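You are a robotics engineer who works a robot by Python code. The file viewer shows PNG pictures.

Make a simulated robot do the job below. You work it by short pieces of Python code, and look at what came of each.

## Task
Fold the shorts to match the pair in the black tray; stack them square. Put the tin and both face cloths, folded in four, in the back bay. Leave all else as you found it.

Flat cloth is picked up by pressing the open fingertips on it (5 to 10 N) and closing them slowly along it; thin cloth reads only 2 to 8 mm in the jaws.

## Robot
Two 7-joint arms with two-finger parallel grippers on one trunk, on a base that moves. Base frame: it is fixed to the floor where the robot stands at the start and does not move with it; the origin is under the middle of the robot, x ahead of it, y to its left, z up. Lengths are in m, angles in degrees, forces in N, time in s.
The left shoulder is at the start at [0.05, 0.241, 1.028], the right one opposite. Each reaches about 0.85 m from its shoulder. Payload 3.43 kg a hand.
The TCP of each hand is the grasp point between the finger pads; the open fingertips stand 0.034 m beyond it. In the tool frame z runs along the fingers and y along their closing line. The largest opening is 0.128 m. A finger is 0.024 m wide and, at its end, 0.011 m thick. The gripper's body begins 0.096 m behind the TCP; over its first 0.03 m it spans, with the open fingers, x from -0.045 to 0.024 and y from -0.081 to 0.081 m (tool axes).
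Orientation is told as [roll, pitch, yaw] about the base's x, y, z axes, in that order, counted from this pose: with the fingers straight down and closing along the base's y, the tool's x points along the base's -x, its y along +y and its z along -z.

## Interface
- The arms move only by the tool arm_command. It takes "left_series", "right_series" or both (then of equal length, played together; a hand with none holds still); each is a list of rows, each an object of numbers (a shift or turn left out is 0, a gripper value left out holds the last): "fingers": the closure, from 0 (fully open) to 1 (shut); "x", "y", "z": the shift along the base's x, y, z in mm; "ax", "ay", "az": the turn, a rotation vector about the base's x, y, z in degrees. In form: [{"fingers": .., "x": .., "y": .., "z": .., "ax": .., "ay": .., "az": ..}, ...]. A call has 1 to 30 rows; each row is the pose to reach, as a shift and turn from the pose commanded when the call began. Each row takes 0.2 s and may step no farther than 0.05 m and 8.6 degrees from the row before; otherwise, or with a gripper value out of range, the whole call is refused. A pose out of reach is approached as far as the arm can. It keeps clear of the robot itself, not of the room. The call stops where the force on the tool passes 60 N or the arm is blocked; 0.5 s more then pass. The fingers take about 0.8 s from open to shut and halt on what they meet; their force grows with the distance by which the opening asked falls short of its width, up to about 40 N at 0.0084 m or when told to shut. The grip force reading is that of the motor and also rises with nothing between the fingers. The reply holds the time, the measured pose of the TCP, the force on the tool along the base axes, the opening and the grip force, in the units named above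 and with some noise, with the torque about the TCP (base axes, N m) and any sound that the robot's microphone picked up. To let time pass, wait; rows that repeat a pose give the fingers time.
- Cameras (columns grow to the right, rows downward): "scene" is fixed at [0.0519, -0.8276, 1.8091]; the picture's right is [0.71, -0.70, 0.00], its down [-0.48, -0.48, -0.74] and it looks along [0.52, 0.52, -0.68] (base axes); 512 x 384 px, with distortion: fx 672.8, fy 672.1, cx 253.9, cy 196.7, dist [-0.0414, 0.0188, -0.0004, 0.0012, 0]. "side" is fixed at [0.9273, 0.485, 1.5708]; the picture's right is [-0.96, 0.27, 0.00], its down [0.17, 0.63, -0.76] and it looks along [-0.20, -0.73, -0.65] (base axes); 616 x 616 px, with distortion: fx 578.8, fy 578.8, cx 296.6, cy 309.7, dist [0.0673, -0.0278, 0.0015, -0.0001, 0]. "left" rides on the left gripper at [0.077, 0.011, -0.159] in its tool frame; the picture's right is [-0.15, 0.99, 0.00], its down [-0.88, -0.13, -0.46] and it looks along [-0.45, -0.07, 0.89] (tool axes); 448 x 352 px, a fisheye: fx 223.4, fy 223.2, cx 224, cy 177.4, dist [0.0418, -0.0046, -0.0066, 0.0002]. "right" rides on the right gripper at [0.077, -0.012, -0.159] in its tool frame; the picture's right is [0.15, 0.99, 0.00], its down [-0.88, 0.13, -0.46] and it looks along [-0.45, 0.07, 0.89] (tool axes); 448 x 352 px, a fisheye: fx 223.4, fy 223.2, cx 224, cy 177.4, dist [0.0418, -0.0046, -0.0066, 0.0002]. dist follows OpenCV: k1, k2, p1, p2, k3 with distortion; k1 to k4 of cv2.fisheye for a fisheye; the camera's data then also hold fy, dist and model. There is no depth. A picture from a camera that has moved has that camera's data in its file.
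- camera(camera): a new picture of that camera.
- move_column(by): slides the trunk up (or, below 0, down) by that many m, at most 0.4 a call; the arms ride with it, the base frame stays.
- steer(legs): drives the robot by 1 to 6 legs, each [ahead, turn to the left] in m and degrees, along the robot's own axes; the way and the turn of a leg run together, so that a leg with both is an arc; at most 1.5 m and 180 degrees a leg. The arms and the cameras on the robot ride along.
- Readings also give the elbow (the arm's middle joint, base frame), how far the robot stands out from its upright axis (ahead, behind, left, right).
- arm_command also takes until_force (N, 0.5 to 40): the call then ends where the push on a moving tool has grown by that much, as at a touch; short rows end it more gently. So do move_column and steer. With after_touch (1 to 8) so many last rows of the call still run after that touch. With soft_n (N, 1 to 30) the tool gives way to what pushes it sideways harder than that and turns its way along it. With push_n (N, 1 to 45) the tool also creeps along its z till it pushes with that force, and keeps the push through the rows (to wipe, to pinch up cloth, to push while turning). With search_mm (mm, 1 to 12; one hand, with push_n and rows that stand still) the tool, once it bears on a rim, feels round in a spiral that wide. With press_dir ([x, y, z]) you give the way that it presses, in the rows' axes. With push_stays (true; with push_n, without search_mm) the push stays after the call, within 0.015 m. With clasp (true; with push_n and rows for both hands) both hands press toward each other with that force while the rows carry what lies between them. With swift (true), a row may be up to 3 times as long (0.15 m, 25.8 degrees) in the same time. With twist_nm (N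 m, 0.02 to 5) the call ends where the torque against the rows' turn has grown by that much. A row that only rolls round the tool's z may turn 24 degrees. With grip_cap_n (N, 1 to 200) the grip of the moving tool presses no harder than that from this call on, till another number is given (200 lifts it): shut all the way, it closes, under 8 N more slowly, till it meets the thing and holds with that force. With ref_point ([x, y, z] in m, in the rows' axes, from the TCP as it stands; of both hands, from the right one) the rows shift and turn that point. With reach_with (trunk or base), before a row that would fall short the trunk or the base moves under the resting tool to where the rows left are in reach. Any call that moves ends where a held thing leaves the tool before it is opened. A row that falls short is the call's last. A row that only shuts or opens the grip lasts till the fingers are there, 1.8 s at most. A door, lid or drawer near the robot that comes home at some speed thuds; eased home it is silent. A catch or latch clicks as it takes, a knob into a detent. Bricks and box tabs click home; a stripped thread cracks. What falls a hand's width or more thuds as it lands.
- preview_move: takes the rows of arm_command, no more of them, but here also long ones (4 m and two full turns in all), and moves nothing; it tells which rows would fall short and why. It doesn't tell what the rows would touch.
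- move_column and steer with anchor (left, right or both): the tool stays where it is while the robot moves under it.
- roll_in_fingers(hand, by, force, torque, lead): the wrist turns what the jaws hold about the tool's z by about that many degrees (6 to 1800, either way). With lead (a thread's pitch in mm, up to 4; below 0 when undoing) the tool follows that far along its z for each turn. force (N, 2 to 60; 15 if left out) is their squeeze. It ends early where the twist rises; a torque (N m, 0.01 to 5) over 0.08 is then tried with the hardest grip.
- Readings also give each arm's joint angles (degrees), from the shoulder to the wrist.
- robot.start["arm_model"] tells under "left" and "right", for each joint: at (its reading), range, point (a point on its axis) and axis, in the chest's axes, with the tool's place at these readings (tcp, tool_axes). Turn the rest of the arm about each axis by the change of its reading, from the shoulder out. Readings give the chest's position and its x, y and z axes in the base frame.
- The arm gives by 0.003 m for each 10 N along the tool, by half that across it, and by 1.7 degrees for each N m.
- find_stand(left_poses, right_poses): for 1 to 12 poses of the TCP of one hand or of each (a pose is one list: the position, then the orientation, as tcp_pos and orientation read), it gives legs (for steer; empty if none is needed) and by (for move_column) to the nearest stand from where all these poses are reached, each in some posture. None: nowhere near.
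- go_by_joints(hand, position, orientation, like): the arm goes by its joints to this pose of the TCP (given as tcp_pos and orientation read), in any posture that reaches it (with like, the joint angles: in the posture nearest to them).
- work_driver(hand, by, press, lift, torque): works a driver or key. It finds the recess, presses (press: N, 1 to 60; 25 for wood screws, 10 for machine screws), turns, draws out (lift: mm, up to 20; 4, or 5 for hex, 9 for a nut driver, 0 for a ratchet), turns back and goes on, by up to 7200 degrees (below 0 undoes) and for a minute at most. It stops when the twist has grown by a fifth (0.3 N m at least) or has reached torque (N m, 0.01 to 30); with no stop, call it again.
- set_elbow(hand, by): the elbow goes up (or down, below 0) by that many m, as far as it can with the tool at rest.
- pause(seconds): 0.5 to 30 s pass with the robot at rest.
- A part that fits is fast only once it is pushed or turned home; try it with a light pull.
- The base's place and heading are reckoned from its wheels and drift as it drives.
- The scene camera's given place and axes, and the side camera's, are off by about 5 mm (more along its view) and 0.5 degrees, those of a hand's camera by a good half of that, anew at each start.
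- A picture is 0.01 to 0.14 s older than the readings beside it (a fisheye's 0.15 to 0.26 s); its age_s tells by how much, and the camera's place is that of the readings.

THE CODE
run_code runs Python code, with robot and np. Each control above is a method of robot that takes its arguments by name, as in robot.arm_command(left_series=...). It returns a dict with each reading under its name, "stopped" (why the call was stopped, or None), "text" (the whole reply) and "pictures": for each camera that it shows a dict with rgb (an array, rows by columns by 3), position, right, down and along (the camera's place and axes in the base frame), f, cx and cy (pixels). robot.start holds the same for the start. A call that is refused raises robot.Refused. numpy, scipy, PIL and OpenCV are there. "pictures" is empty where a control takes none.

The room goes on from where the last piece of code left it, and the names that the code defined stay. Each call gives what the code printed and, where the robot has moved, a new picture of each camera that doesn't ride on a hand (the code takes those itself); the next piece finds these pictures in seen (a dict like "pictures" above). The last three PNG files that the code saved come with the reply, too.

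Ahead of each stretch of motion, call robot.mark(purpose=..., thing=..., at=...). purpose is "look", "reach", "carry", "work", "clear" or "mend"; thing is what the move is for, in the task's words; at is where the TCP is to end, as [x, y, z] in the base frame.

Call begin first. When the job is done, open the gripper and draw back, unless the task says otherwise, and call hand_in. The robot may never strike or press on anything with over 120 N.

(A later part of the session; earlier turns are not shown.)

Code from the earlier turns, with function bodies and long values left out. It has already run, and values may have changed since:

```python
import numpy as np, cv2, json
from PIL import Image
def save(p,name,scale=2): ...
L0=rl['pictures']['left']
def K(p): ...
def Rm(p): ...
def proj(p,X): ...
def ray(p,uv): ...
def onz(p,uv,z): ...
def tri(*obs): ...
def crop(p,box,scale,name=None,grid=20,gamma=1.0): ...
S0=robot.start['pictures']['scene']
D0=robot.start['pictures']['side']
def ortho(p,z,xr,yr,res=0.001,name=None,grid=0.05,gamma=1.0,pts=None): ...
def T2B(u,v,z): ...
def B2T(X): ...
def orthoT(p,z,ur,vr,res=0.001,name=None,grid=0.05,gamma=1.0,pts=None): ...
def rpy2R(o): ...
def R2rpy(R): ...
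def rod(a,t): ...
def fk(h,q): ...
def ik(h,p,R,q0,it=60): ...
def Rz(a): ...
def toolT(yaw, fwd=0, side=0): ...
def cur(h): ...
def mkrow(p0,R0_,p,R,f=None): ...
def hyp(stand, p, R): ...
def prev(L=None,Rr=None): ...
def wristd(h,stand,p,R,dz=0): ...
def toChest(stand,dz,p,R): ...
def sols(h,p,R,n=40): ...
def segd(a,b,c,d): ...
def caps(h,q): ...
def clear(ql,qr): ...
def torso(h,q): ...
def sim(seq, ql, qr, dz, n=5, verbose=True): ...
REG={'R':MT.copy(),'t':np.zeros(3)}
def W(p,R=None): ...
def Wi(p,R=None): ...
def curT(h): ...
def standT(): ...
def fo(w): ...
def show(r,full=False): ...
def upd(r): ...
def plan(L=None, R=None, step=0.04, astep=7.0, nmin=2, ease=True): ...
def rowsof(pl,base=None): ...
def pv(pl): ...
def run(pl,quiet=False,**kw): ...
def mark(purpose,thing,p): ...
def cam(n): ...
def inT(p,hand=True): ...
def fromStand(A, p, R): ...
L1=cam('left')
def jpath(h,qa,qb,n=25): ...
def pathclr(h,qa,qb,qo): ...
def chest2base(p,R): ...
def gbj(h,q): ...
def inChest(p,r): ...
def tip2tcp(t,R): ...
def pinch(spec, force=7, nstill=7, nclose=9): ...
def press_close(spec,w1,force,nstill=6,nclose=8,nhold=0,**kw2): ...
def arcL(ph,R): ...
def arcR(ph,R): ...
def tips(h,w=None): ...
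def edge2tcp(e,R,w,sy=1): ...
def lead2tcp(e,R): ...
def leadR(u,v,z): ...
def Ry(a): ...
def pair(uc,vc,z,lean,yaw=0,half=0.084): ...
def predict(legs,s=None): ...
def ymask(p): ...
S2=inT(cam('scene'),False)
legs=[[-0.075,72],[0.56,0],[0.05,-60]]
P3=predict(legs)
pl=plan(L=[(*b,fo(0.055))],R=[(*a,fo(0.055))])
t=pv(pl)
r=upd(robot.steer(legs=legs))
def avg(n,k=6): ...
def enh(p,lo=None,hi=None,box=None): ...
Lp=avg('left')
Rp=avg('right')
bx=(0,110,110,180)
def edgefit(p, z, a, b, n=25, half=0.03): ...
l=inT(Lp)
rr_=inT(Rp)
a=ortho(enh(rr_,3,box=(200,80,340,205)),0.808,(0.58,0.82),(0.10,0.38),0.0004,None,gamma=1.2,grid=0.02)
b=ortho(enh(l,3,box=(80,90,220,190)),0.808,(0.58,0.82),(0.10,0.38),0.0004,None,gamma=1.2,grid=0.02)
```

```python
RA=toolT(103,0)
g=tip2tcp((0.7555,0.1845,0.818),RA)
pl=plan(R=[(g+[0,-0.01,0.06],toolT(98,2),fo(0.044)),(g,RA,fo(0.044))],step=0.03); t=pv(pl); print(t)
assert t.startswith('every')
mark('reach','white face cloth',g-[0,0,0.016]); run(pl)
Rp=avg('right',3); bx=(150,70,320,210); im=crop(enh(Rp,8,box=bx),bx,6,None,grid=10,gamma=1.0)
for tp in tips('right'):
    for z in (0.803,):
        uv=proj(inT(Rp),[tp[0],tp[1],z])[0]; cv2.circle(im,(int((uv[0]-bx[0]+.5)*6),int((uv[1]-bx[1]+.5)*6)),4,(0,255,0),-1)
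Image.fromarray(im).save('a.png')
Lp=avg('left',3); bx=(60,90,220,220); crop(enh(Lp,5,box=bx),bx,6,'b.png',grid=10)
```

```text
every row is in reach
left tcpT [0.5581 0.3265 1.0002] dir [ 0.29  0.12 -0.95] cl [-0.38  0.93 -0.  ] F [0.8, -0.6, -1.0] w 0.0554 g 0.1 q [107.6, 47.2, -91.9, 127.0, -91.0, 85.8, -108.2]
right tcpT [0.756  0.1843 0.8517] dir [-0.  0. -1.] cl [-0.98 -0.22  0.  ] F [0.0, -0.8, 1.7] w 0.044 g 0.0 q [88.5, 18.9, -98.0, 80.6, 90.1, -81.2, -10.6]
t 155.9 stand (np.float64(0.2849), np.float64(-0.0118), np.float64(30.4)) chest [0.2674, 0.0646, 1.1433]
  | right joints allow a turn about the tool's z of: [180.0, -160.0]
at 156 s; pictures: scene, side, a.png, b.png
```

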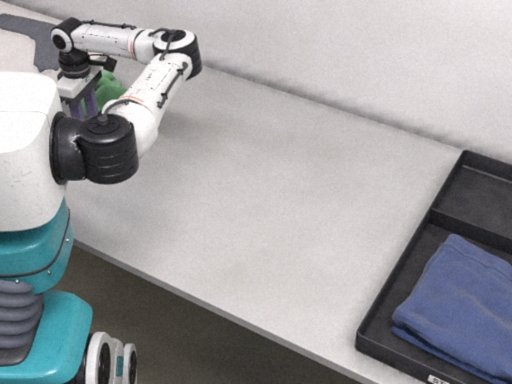

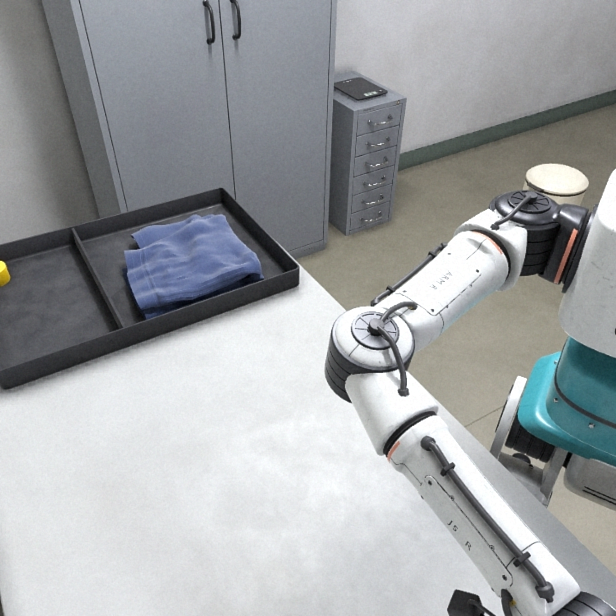

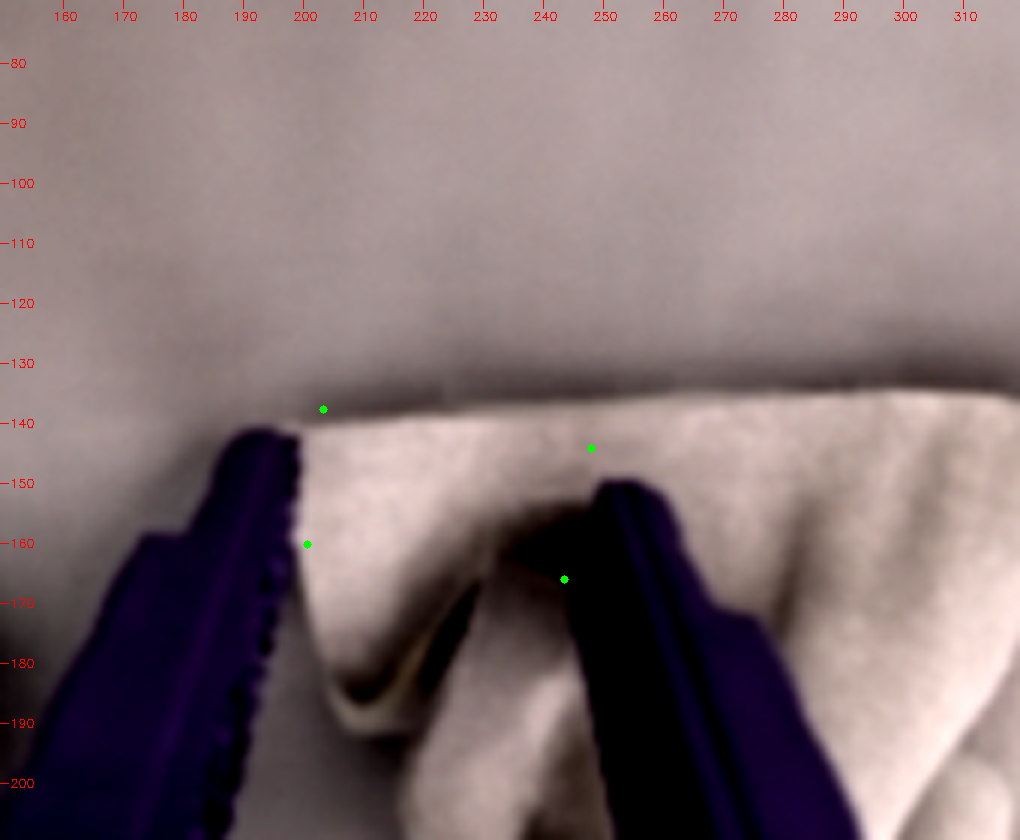

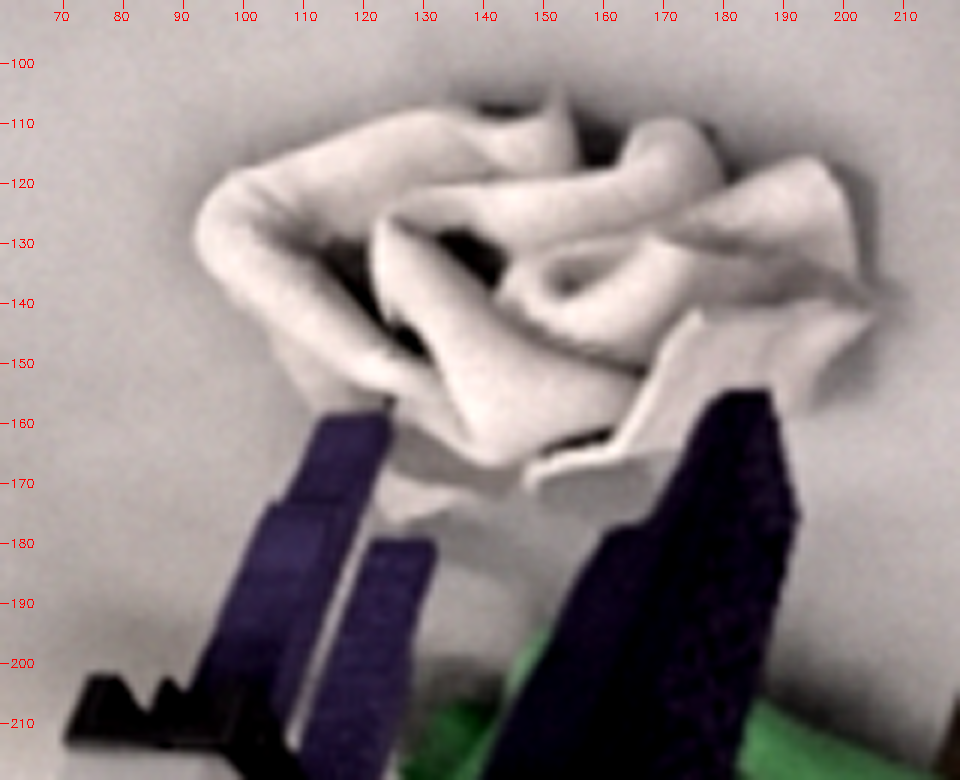

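```python
RA=toolT(113,0); e1=np.array([-0.914,-0.407,0]); e2=np.array([-0.407,0.914,0]); tipA=np.array([0.7838,0.1836,0])
c=tipA+0.0305*e1+0.0085*e2; print(c)
g=tip2tcp((c[0],c[1],0.812),RA); p0=curT('right')[0]
run(plan(R=[(p0*.5+g*.5+[0,0,0.008],toolT(109,0)),(g+[0,0,0.004],RA),(g,RA)],step=0.01,nmin=4),quiet=True)
Rp=avg('right',3); bx=(150,70,320,210); crop(enh(Rp,8,box=bx),bx,6,'a.png',grid=10)
r=press_close({'right':(0,0,0)},0.02,11,nstill=7,nclose=6)
Rp=avg('right',3); crop(enh(Rp,8,box=bx),bx,6,'b.png',grid=10)
```

```text
[0.7524635 0.1789555 0.       ]
left tcpT [0.5576 0.3264 1.0004] dir [ 0.29  0.12 -0.95] cl [-0.38  0.93 -0.  ] F [0.9, -0.5, -1.0] w 0.0554 g 0.1 q [107.6, 47.3, -92.0, 127.0, -91.0, 85.8, -108.2]
right tcpT [0.7522 0.1797 0.8369] dir [ 0. -0. -1.] cl [-0.92 -0.4  -0.  ] F [-1.9, -1.3, 11.7] w 0.0204 g 2.3 q [86.8, 19.3, -98.3, 81.6, 88.2, -80.5, -20.2]
t 161.3 stand (np.float64(0.2849), np.float64(-0.0118), np.float64(30.4)) chest [0.2668, 0.0641, 1.1433]
  | right joints allow a turn about the tool's z of: [190.0, -150.0]
at 161 s; pictures: scene, side, a.png, b.png
```

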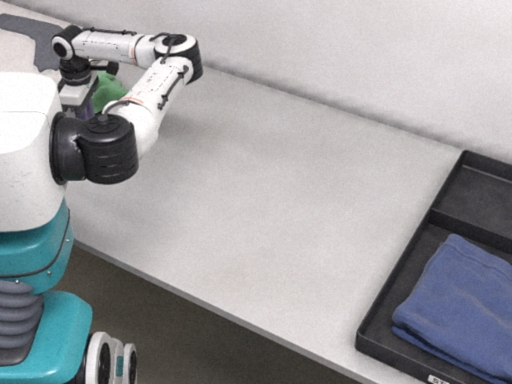

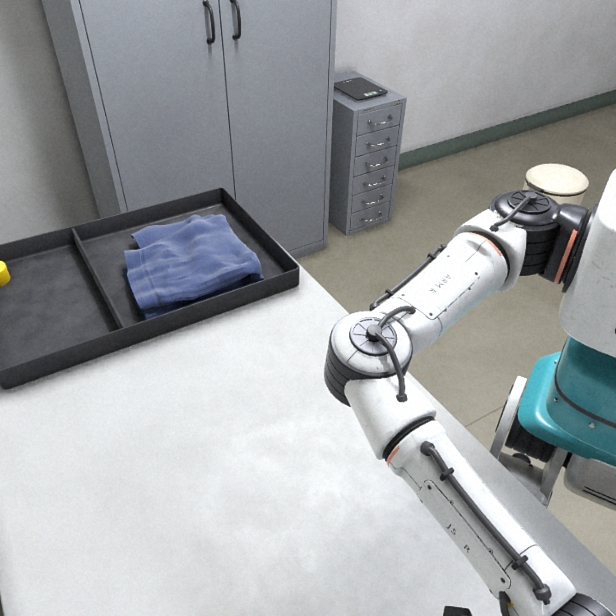

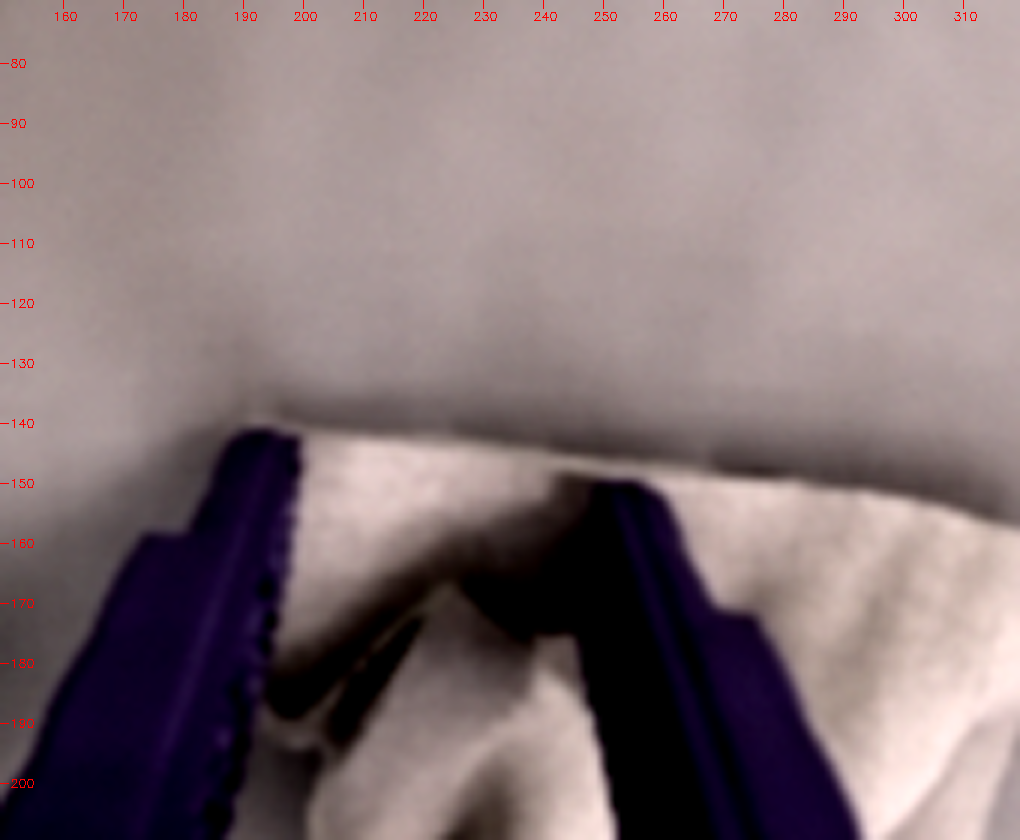

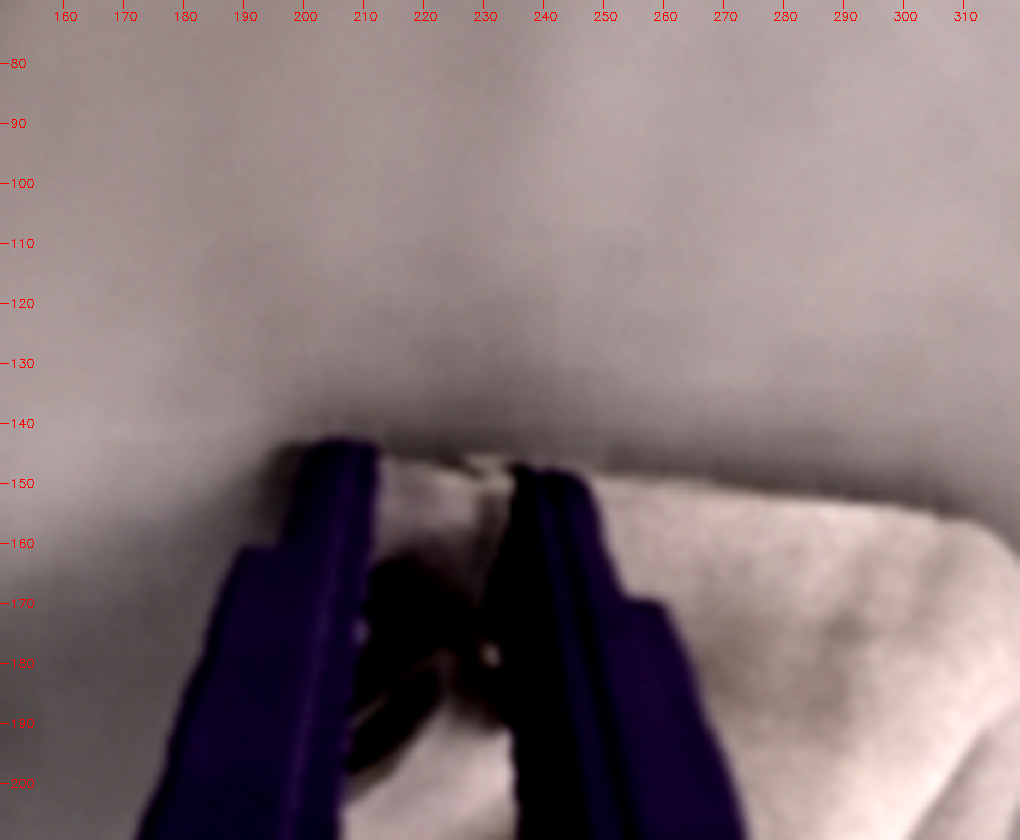

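```python
r=press_close({'right':(0,0,0)},0.0,11,nstill=1,nclose=5,nhold=1)
Rp=avg('right',3); crop(enh(Rp,3,box=bx),bx,6,'a.png',grid=10,gamma=.8)
if r['right_width']>0.0008:
    p0=curT('right')[0]
    mark('work','white face cloth',(0.66,0.0,0.88))
    run(plan(R=[(p0+[0.002,-0.008,0.032],RA)],step=0.012))
    Rp=avg('right',3); crop(enh(Rp,3,box=bx),bx,6,'b.png',grid=10,gamma=.8)
    Lp=avg('left',3); bl=(60,90,220,220); crop(enh(Lp,5,box=bl),bl,6,'c.png',grid=10)
```

```text
left tcpT [0.5577 0.3263 1.0004] dir [ 0.29  0.12 -0.95] cl [-0.38  0.93 -0.  ] F [0.9, -0.7, -1.3] w 0.0554 g 0.0 q [107.6, 47.2, -91.9, 127.0, -91.0, 85.8, -108.2]
right tcpT [0.7527 0.1798 0.837 ] dir [ 0. -0. -1.] cl [-0.92 -0.4   0.  ] F [1.3, -1.2, 10.4] w 0.0046 g 39.8 q [86.7, 19.3, -98.2, 81.5, 88.2, -80.5, -20.3]
t 164.3 stand (np.float64(0.2849), np.float64(-0.0118), np.float64(30.4)) chest [0.2669, 0.0642, 1.1433]
  | right joints allow a turn about the tool's z of: [190.0, -150.0]
left tcpT [0.5583 0.3266 1.0003] dir [ 0.29  0.12 -0.95] cl [-0.38  0.93 -0.  ] F [1.1, -0.5, -1.3] w 0.0554 g 0.1 q [107.6, 47.3, -91.9, 127.0, -90.9, 85.8, -108.2]
right tcpT [0.7544 0.1709 0.8634] dir [-0.   -0.01 -1.  ] cl [-0.92 -0.39  0.  ] F [0.7, -1.0, 0.8] w 0.0045 g 39.9 q [89.0, 21.3, -96.5, 84.0, 89.8, -83.4, -19.4]
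t 165.5 stand (np.float64(0.2849), np.float64(-0.0118), np.float64(30.4)) chest [0.2675, 0.0646, 1.1433]
  | right joints allow a turn about the tool's z of: [190.0, -150.0]
at 166 s; pictures: scene, side, a.png, b.png, c.png
```

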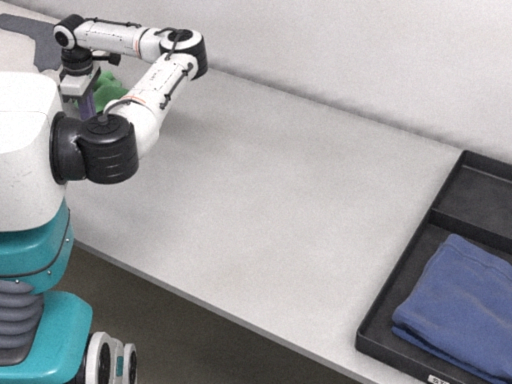

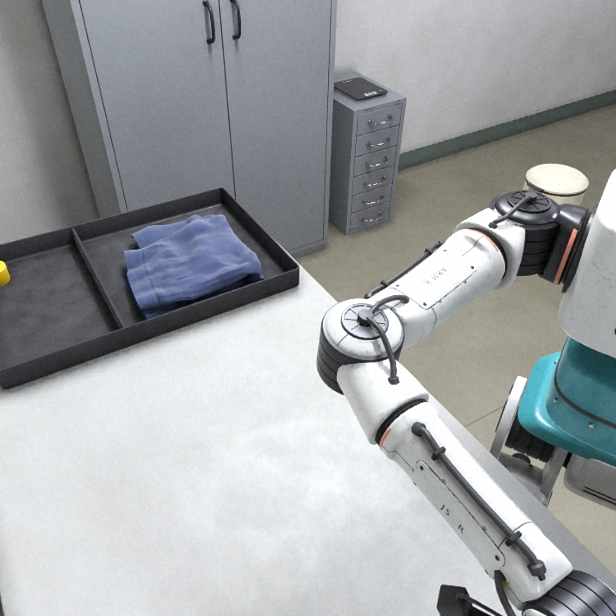

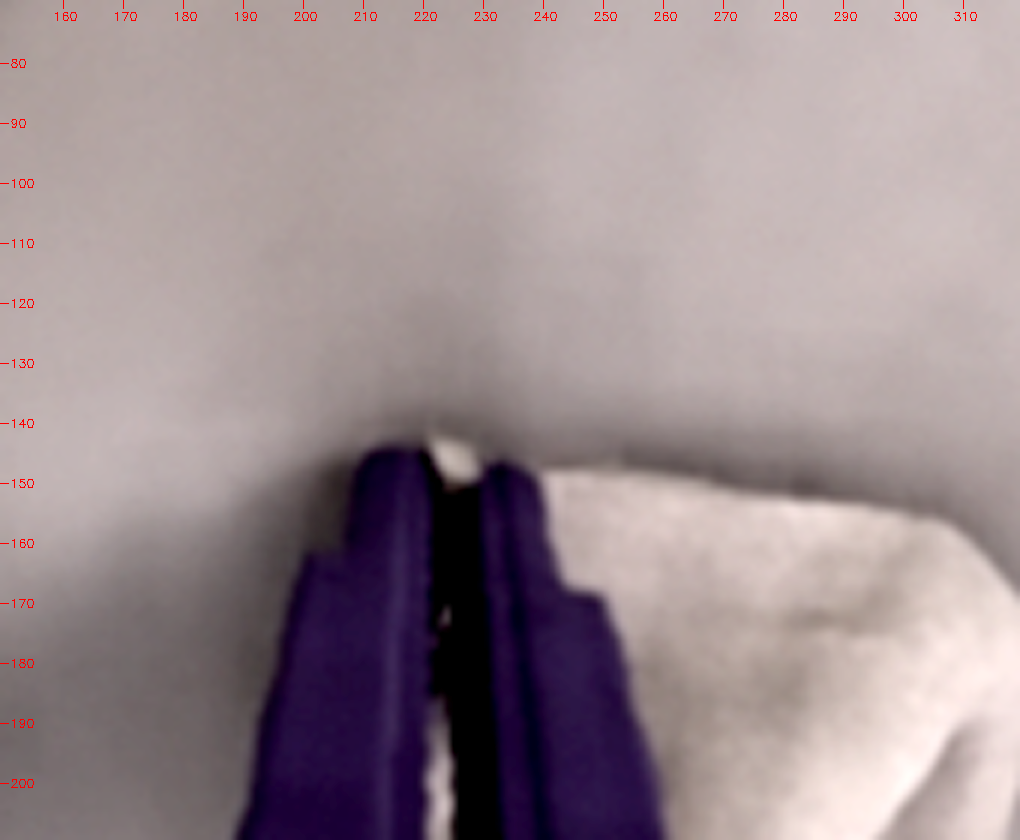

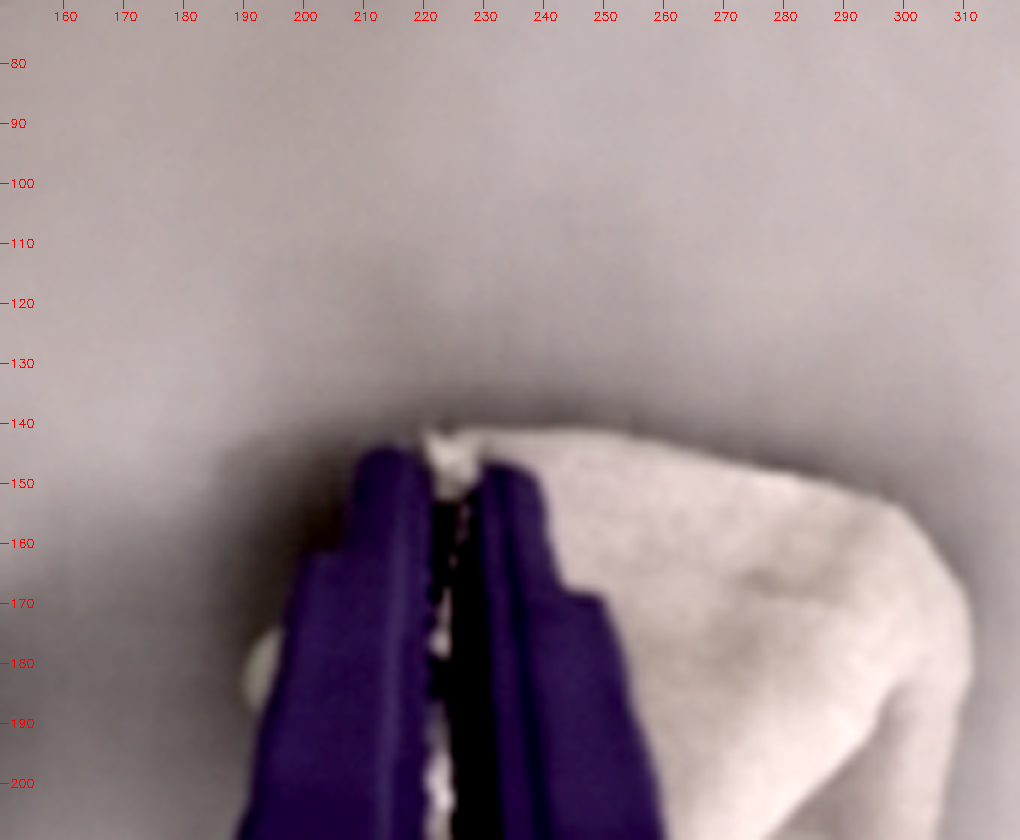

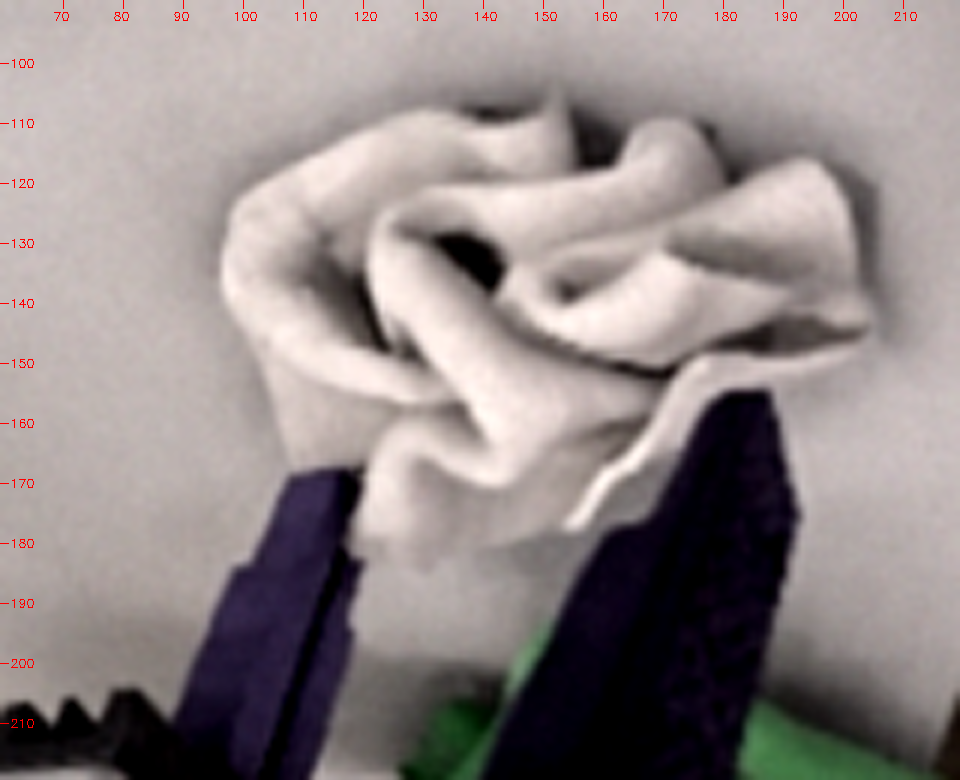

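```python
wp=[((0.755,0.10,0.885),toolT(80,0)),((0.73,0.03,0.885),toolT(50,3)),((0.69,-0.02,0.875),toolT(25,5))]
pl=plan(R=wp,step=0.025,astep=7); t=pv(pl); print(len(pl['right']),t)
assert t.startswith('every')
r=run(pl)
Lp=avg('left',4); Rp=avg('right',4); save(Rp,'r.png')
bl=(10,70,230,220); crop(enh(Lp,5,box=bl),bl,5,'c.png',grid=10)
a=ortho(enh(inT(Lp),5,box=bl),0.808,(0.52,0.88),(-0.06,0.40),0.0005,'a.png',gamma=1.1,grid=0.02)
```

```text
16 every row is in reach
left tcpT [0.5582 0.3267 1.0001] dir [ 0.29  0.11 -0.95] cl [-0.38  0.93 -0.  ] F [1.2, 0.7, -0.9] w 0.0554 g 0.0 q [107.3, 47.3, -92.2, 127.2, -91.4, 85.5, -108.1]
right tcpT [ 0.6899 -0.0198  0.8746] dir [ 0.08  0.03 -1.  ] cl [-0.42  0.91 -0.01] F [0.5, 1.3, 1.6] w 0.0043 g 40.2 q [89.5, 57.9, -97.6, 132.8, 79.3, -83.8, 81.1]
t 169.1 stand (np.float64(0.2849), np.float64(-0.0118), np.float64(30.4)) chest [0.2674, 0.0646, 1.146]
  | right joints allow a turn about the tool's z of: [90.0, -250.0]
at 169 s; pictures: scene, side, r.png, c.png, a.png
```

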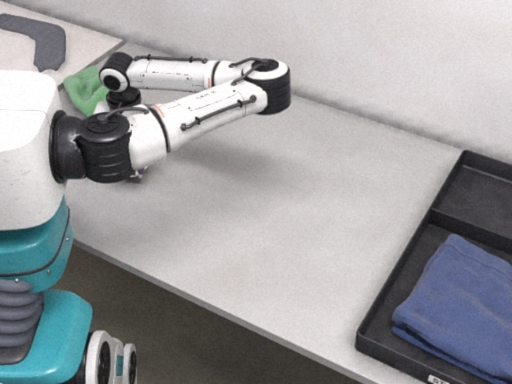

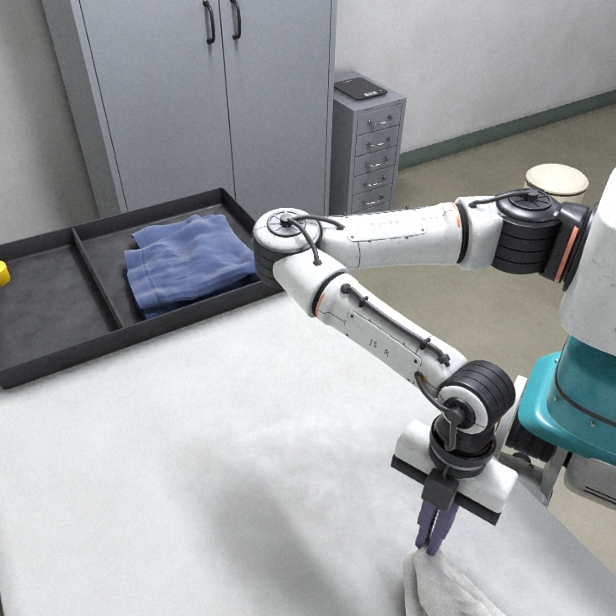

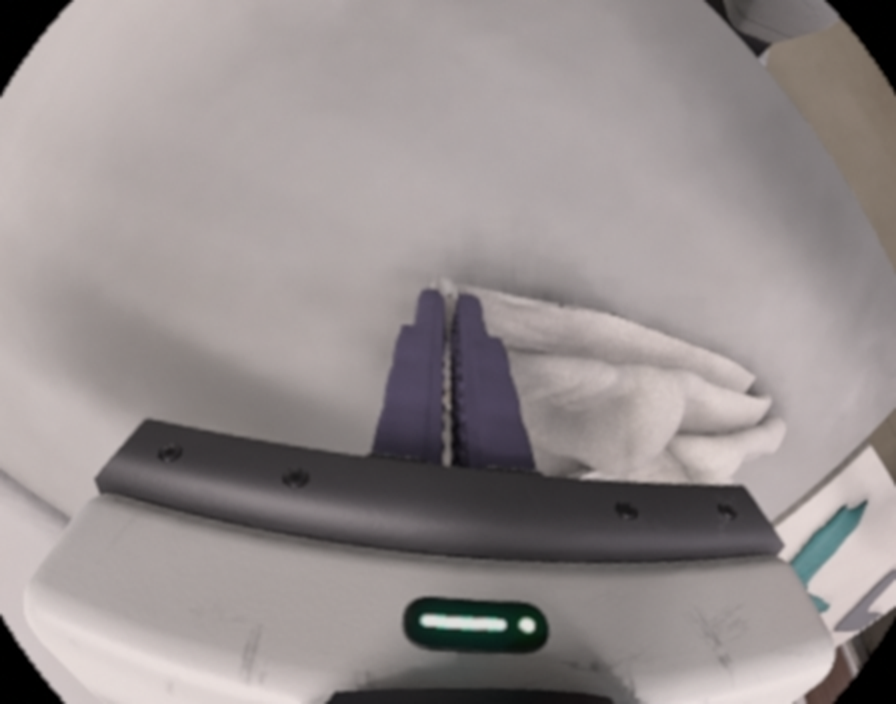

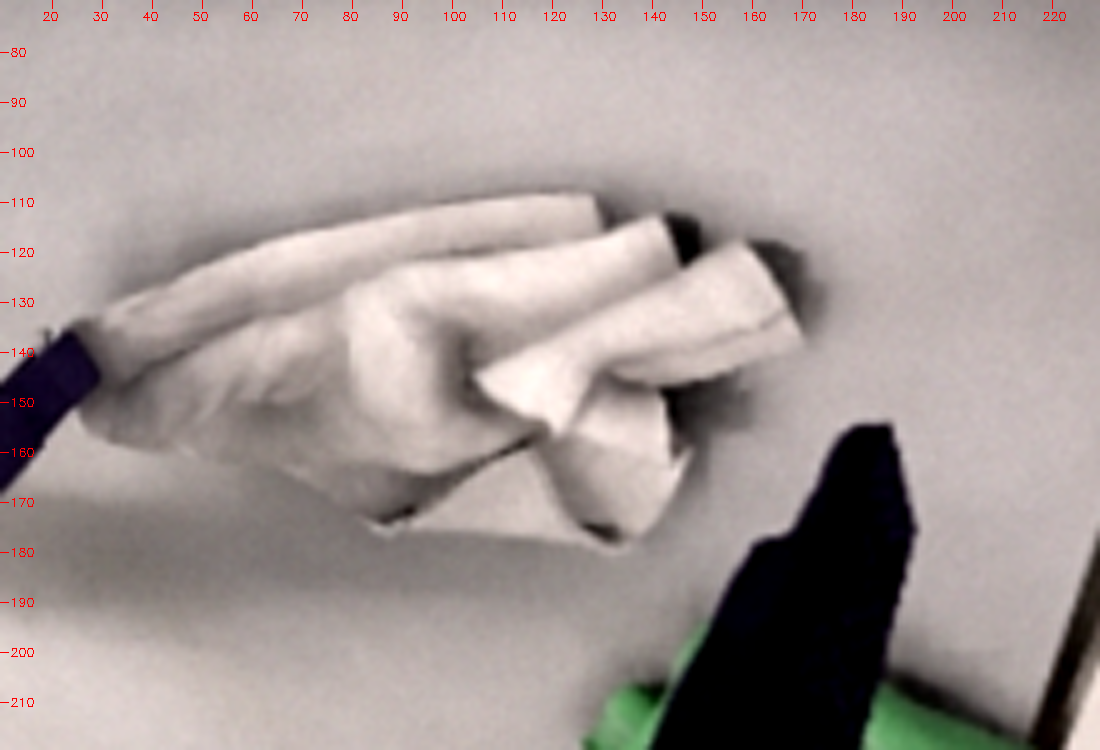

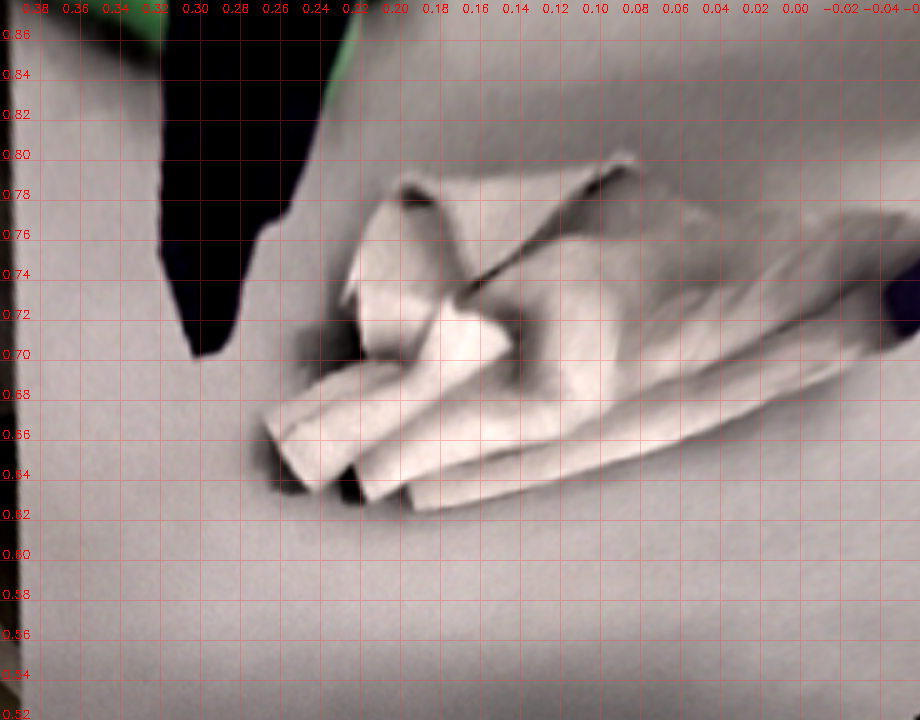

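```python
RB=toolT(18,8)
pl=plan(L=[((0.60,0.25,0.955),toolT(20,12),fo(0.048)),(tip2tcp((0.622,0.175,0.872),RB),RB,fo(0.044))],step=0.03); t=pv(pl); print(t)
assert t.startswith('every')
mark('reach','white face cloth',(0.64,0.165,0.837)); r=run(pl)
Lp2=avg('left',4); save(Lp2,'l.png')
bl=(150,70,330,200); crop(enh(Lp2,12,box=bl),bl,6.5,'c.png',grid=10)
br=(310,150,410,245); crop(enh(avg('right',4),5,box=br),br,9,'b.png',grid=10)
```

```text
every row is in reach
left tcpT [0.6177 0.1728 0.9057] dir [ 0.13  0.05 -0.99] cl [-0.31  0.95  0.  ] F [0.6, 1.7, -0.4] w 0.0454 g 0.0 q [97.2, 13.5, -97.6, 108.7, -93.1, 81.4, -97.0]
right tcpT [ 0.6901 -0.0197  0.8748] dir [ 0.08  0.03 -1.  ] cl [-0.43  0.91 -0.01] F [1.3, 0.0, 1.2] w 0.0043 g 40.4 q [91.9, 57.7, -99.6, 132.9, 80.4, -82.9, 81.1]
t 171.2 stand (np.float64(0.2849), np.float64(-0.0118), np.float64(30.4)) chest [0.2675, 0.0646, 1.143]
  | left joints allow a turn about the tool's z of: [70.0, -270.0]
at 171 s; pictures: scene, side, l.png, c.png, b.png
```

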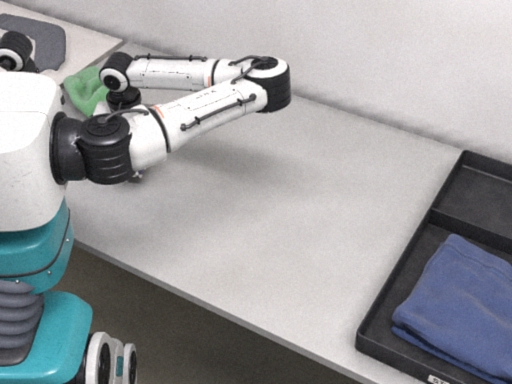

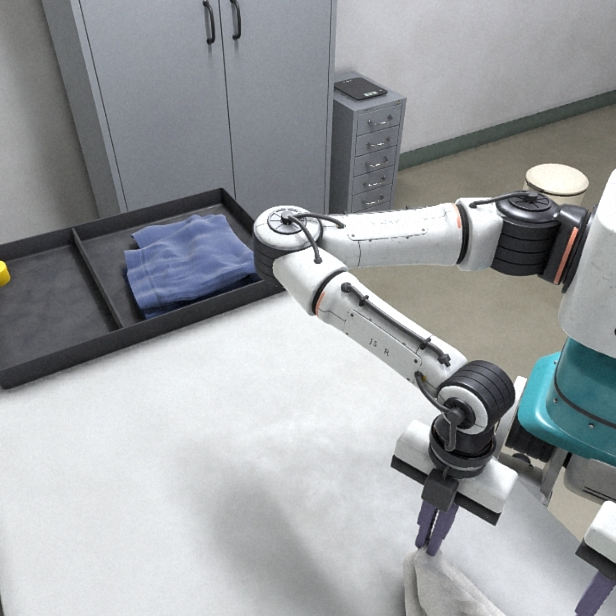

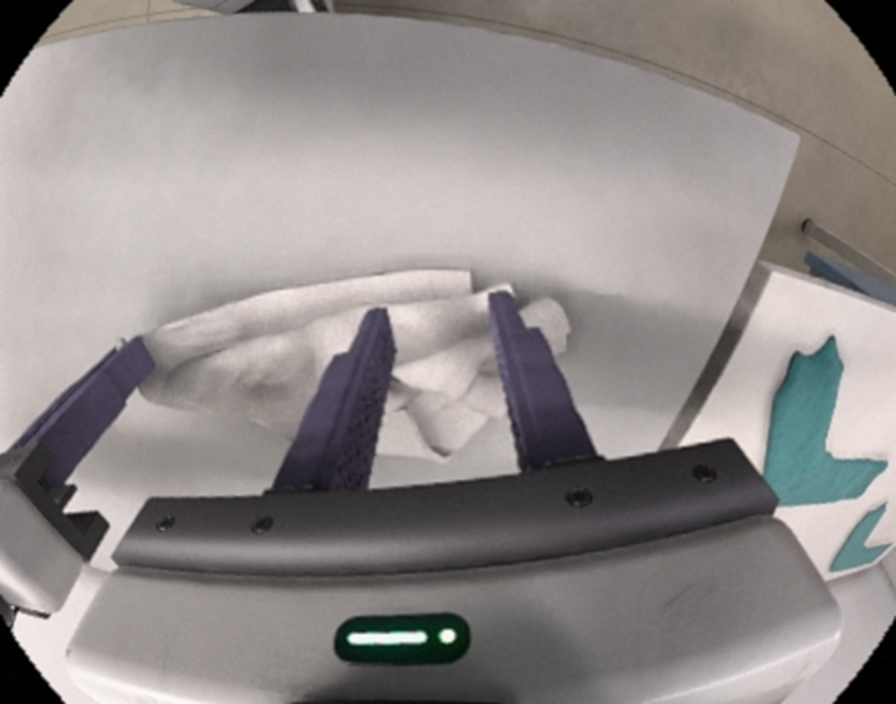

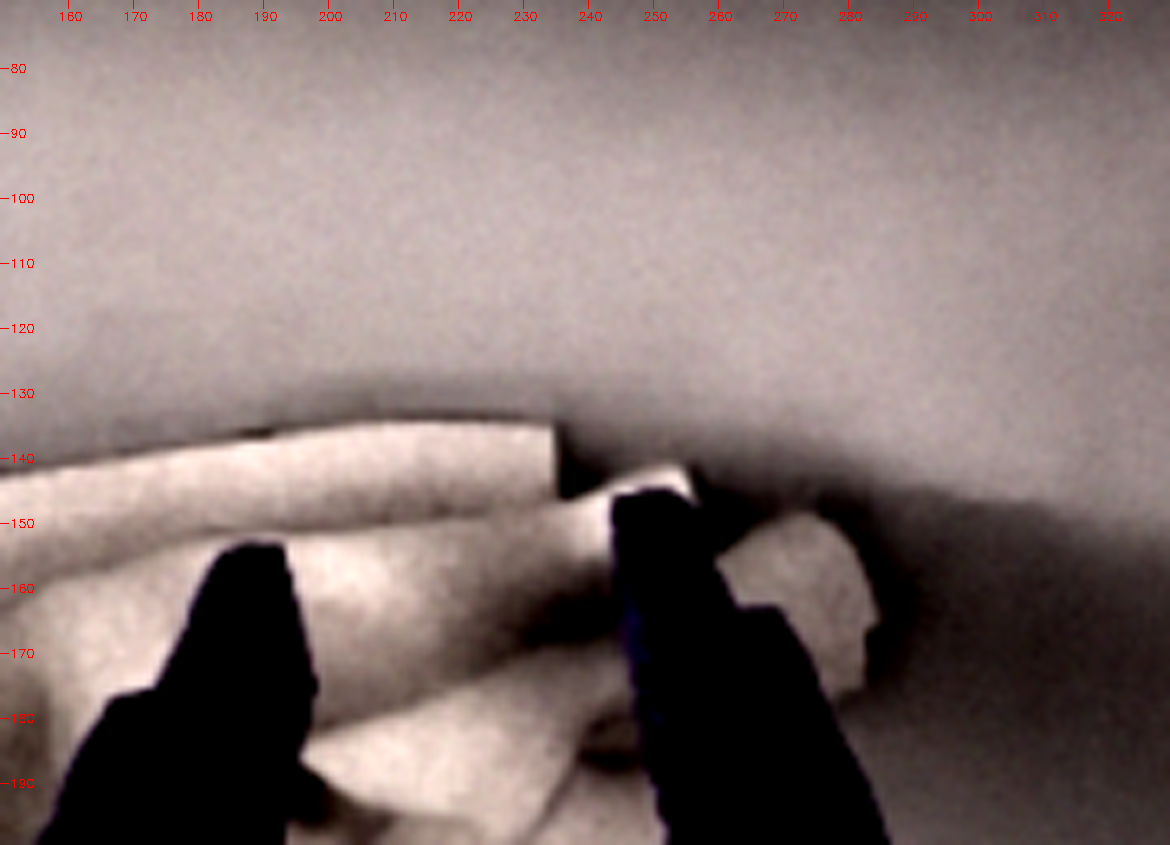

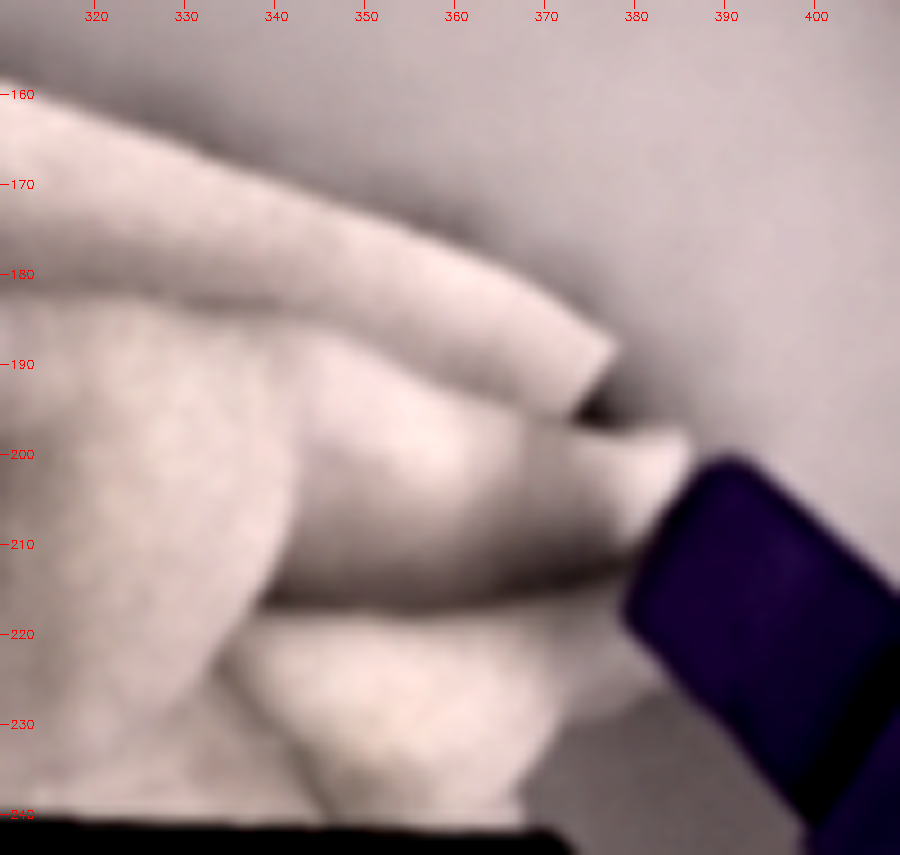

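```python
l2=inT(Lp2); l=inT(Lp); rr_=inT(Rp)
B_,e=tri((l2,(235,134.5)),(l,(128.5,108.5)),(rr_,(378,188))); print(B_,e)
C_,e=tri((l2,(235,146.5)),(l,(130.5,115)),(rr_,(373,195.5))); print(C_,e)
E_=onz(l2,(185,137),B_[2]-0.002); F_=onz(l2,(185,151.5),0.815); print(E_,F_)
e1=(E_-B_)*[1,1,0]; e1/=np.linalg.norm(e1); e2=np.array([-e1[1],e1[0],0]); print(e1,e2,(C_-B_)@e2,(F_-B_)@e2)
c=B_+0.031*e1+0.003*e2; yaw=np.degrees(np.arctan2(e2[1],e2[0])); print(c,yaw)
RB=toolT(yaw,0); g=tip2tcp((c[0],c[1],0.815),RB)
pl=plan(L=[(g+[0,0,0.02],RB),(g,RB)],step=0.02); t=pv(pl); print(t)
assert t.startswith('every')
run(pl)
Lp3=avg('left',3); bl=(150,70,320,210); im=crop(enh(Lp3,8,box=bl),bl,6,None,grid=10)
for tp in tips('left'):
    uv=proj(inT(Lp3),[tp[0],tp[1],0.804])[0]; cv2.circle(im,(int((uv[0]-bl[0]+.5)*6),int((uv[1]-bl[1]+.5)*6)),4,(0,255,0),-1)
Image.fromarray(im).save('a.png')
```

```text
[0.62518479 0.19155919 0.80550908] [0.0014, 0.0016, 0.0012]
[0.63841401 0.19475449 0.80622851] [0.003, 0.0018, 0.0018]
[0.63878438 0.13083198 0.80350908] [0.65253588 0.13342899 0.815     ]
[ 0.21853276 -0.97582961 -0.        ] [0.97582961 0.21853276 0.        ] 0.013607744612871502 0.013986650040139973
[0.63488679 0.16196407 0.80550908] 12.622869695018322
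every row is in reach
left tcpT [0.6345 0.1626 0.8487] dir [ 0.01 -0.   -1.  ] cl [-0.22  0.98 -0.  ] F [0.3, -0.2, 0.5] w 0.0414 g 0.5 q [90.0, 8.5, -100.5, 96.2, -91.3, 79.3, -110.1]
right tcpT [ 0.69   -0.0197  0.8747] dir [ 0.08  0.03 -1.  ] cl [-0.43  0.91 -0.01] F [1.3, 0.0, 1.8] w 0.0043 g 39.9 q [91.9, 57.7, -99.6, 132.8, 80.4, -82.9, 81.1]
t 172.8 stand (np.float64(0.2849), np.float64(-0.0118), np.float64(30.4)) chest [0.2674, 0.0646, 1.143]
  | left joints allow a turn about the tool's z of: [60.0, -280.0]
at 173 s; pictures: scene, side, a.png
```

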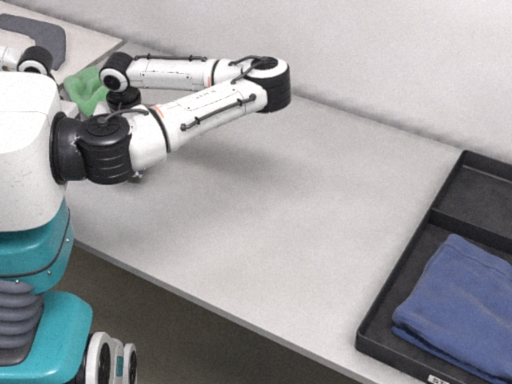

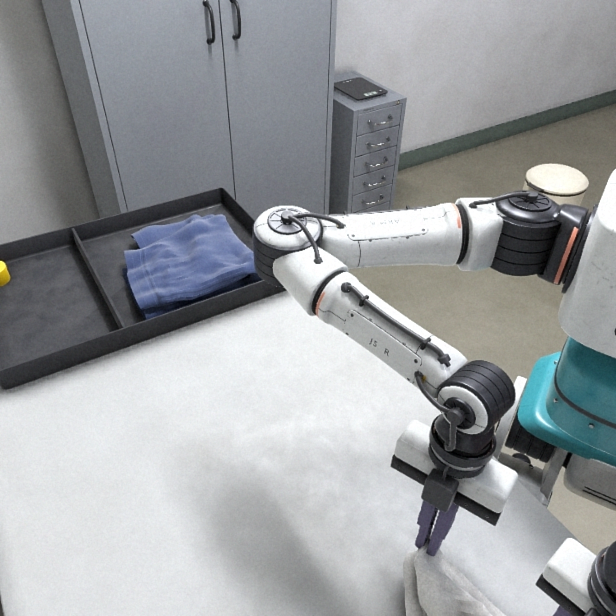

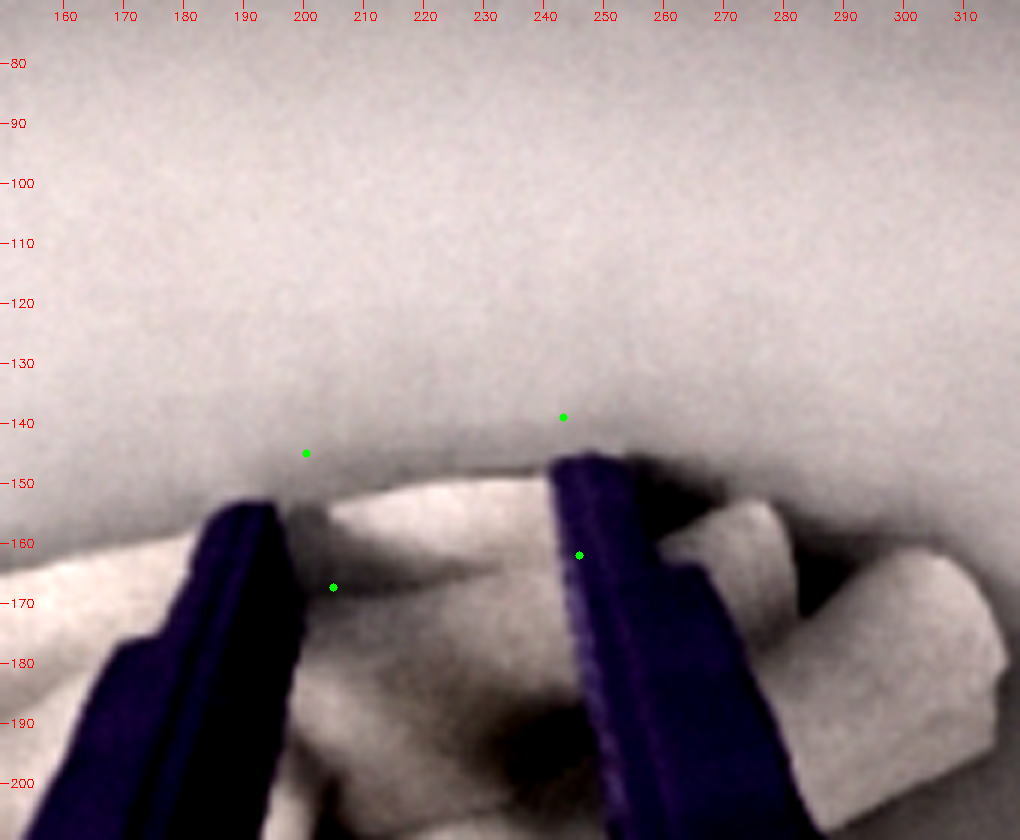

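```python
r=press_close({'left':(0,0,0)},0.0,10.5,nstill=7,nclose=11,nhold=1)
Lp3=avg('left',3); crop(enh(Lp3,3,box=bl),bl,6,'a.png',grid=10,gamma=.8)
if r['left_width']>0.0008:
    p0=curT('left')[0]
    mark('work','white face cloth',(0.66,0.13,1.15))
    run(plan(L=[(p0+[-0.02,0.0,0.04],RB)],step=0.012))
    Lp3=avg('left',3); crop(enh(Lp3,3,box=bl),bl,6,'b.png',grid=10,gamma=.8)
    br=(220,110,420,245); crop(enh(avg('right',3),5,box=br),br,5.5,'c.png',grid=10)
```

```text
left tcpT [0.6345 0.1621 0.8404] dir [ 0.01 -0.   -1.  ] cl [-0.22  0.97 -0.  ] F [-0.7, -0.1, 10.4] w 0.0087 g 18.2 q [89.1, 8.4, -101.1, 96.1, -92.5, 78.5, -109.5]
right tcpT [ 0.6896 -0.0196  0.875 ] dir [ 0.08  0.03 -1.  ] cl [-0.43  0.9  -0.  ] F [0.5, 1.4, 1.4] w 0.0044 g 39.9 q [91.9, 57.8, -99.6, 132.9, 80.4, -82.9, 81.1]
t 183.6 stand (np.float64(0.2849), np.float64(-0.0118), np.float64(30.4)) chest [0.2669, 0.0643, 1.143]
  | left joints allow a turn about the tool's z of: [60.0, -280.0]
left tcpT [0.6147 0.1627 0.8753] dir [-0.  0. -1.] cl [-0.21  0.98  0.  ] F [1.6, -1.6, -1.7] w 0.0077 g 13.7 q [92.6, 10.7, -98.4, 101.6, -89.0, 81.8, -107.5]
right tcpT [ 0.6901 -0.0195  0.8748] dir [ 0.08  0.03 -1.  ] cl [-0.43  0.9  -0.  ] F [-0.2, 1.2, 1.0] w 0.0044 g 40.3 q [91.9, 57.8, -99.6, 132.9, 80.4, -82.9, 81.1]
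t 185.1 stand (np.float64(0.2849), np.float64(-0.0118), np.float64(30.4)) chest [0.2675, 0.0646, 1.143]
  | left joints allow a turn about the tool's z of: [60.0, -280.0]
at 185 s; pictures: scene, side, a.png, b.png, c.png
```

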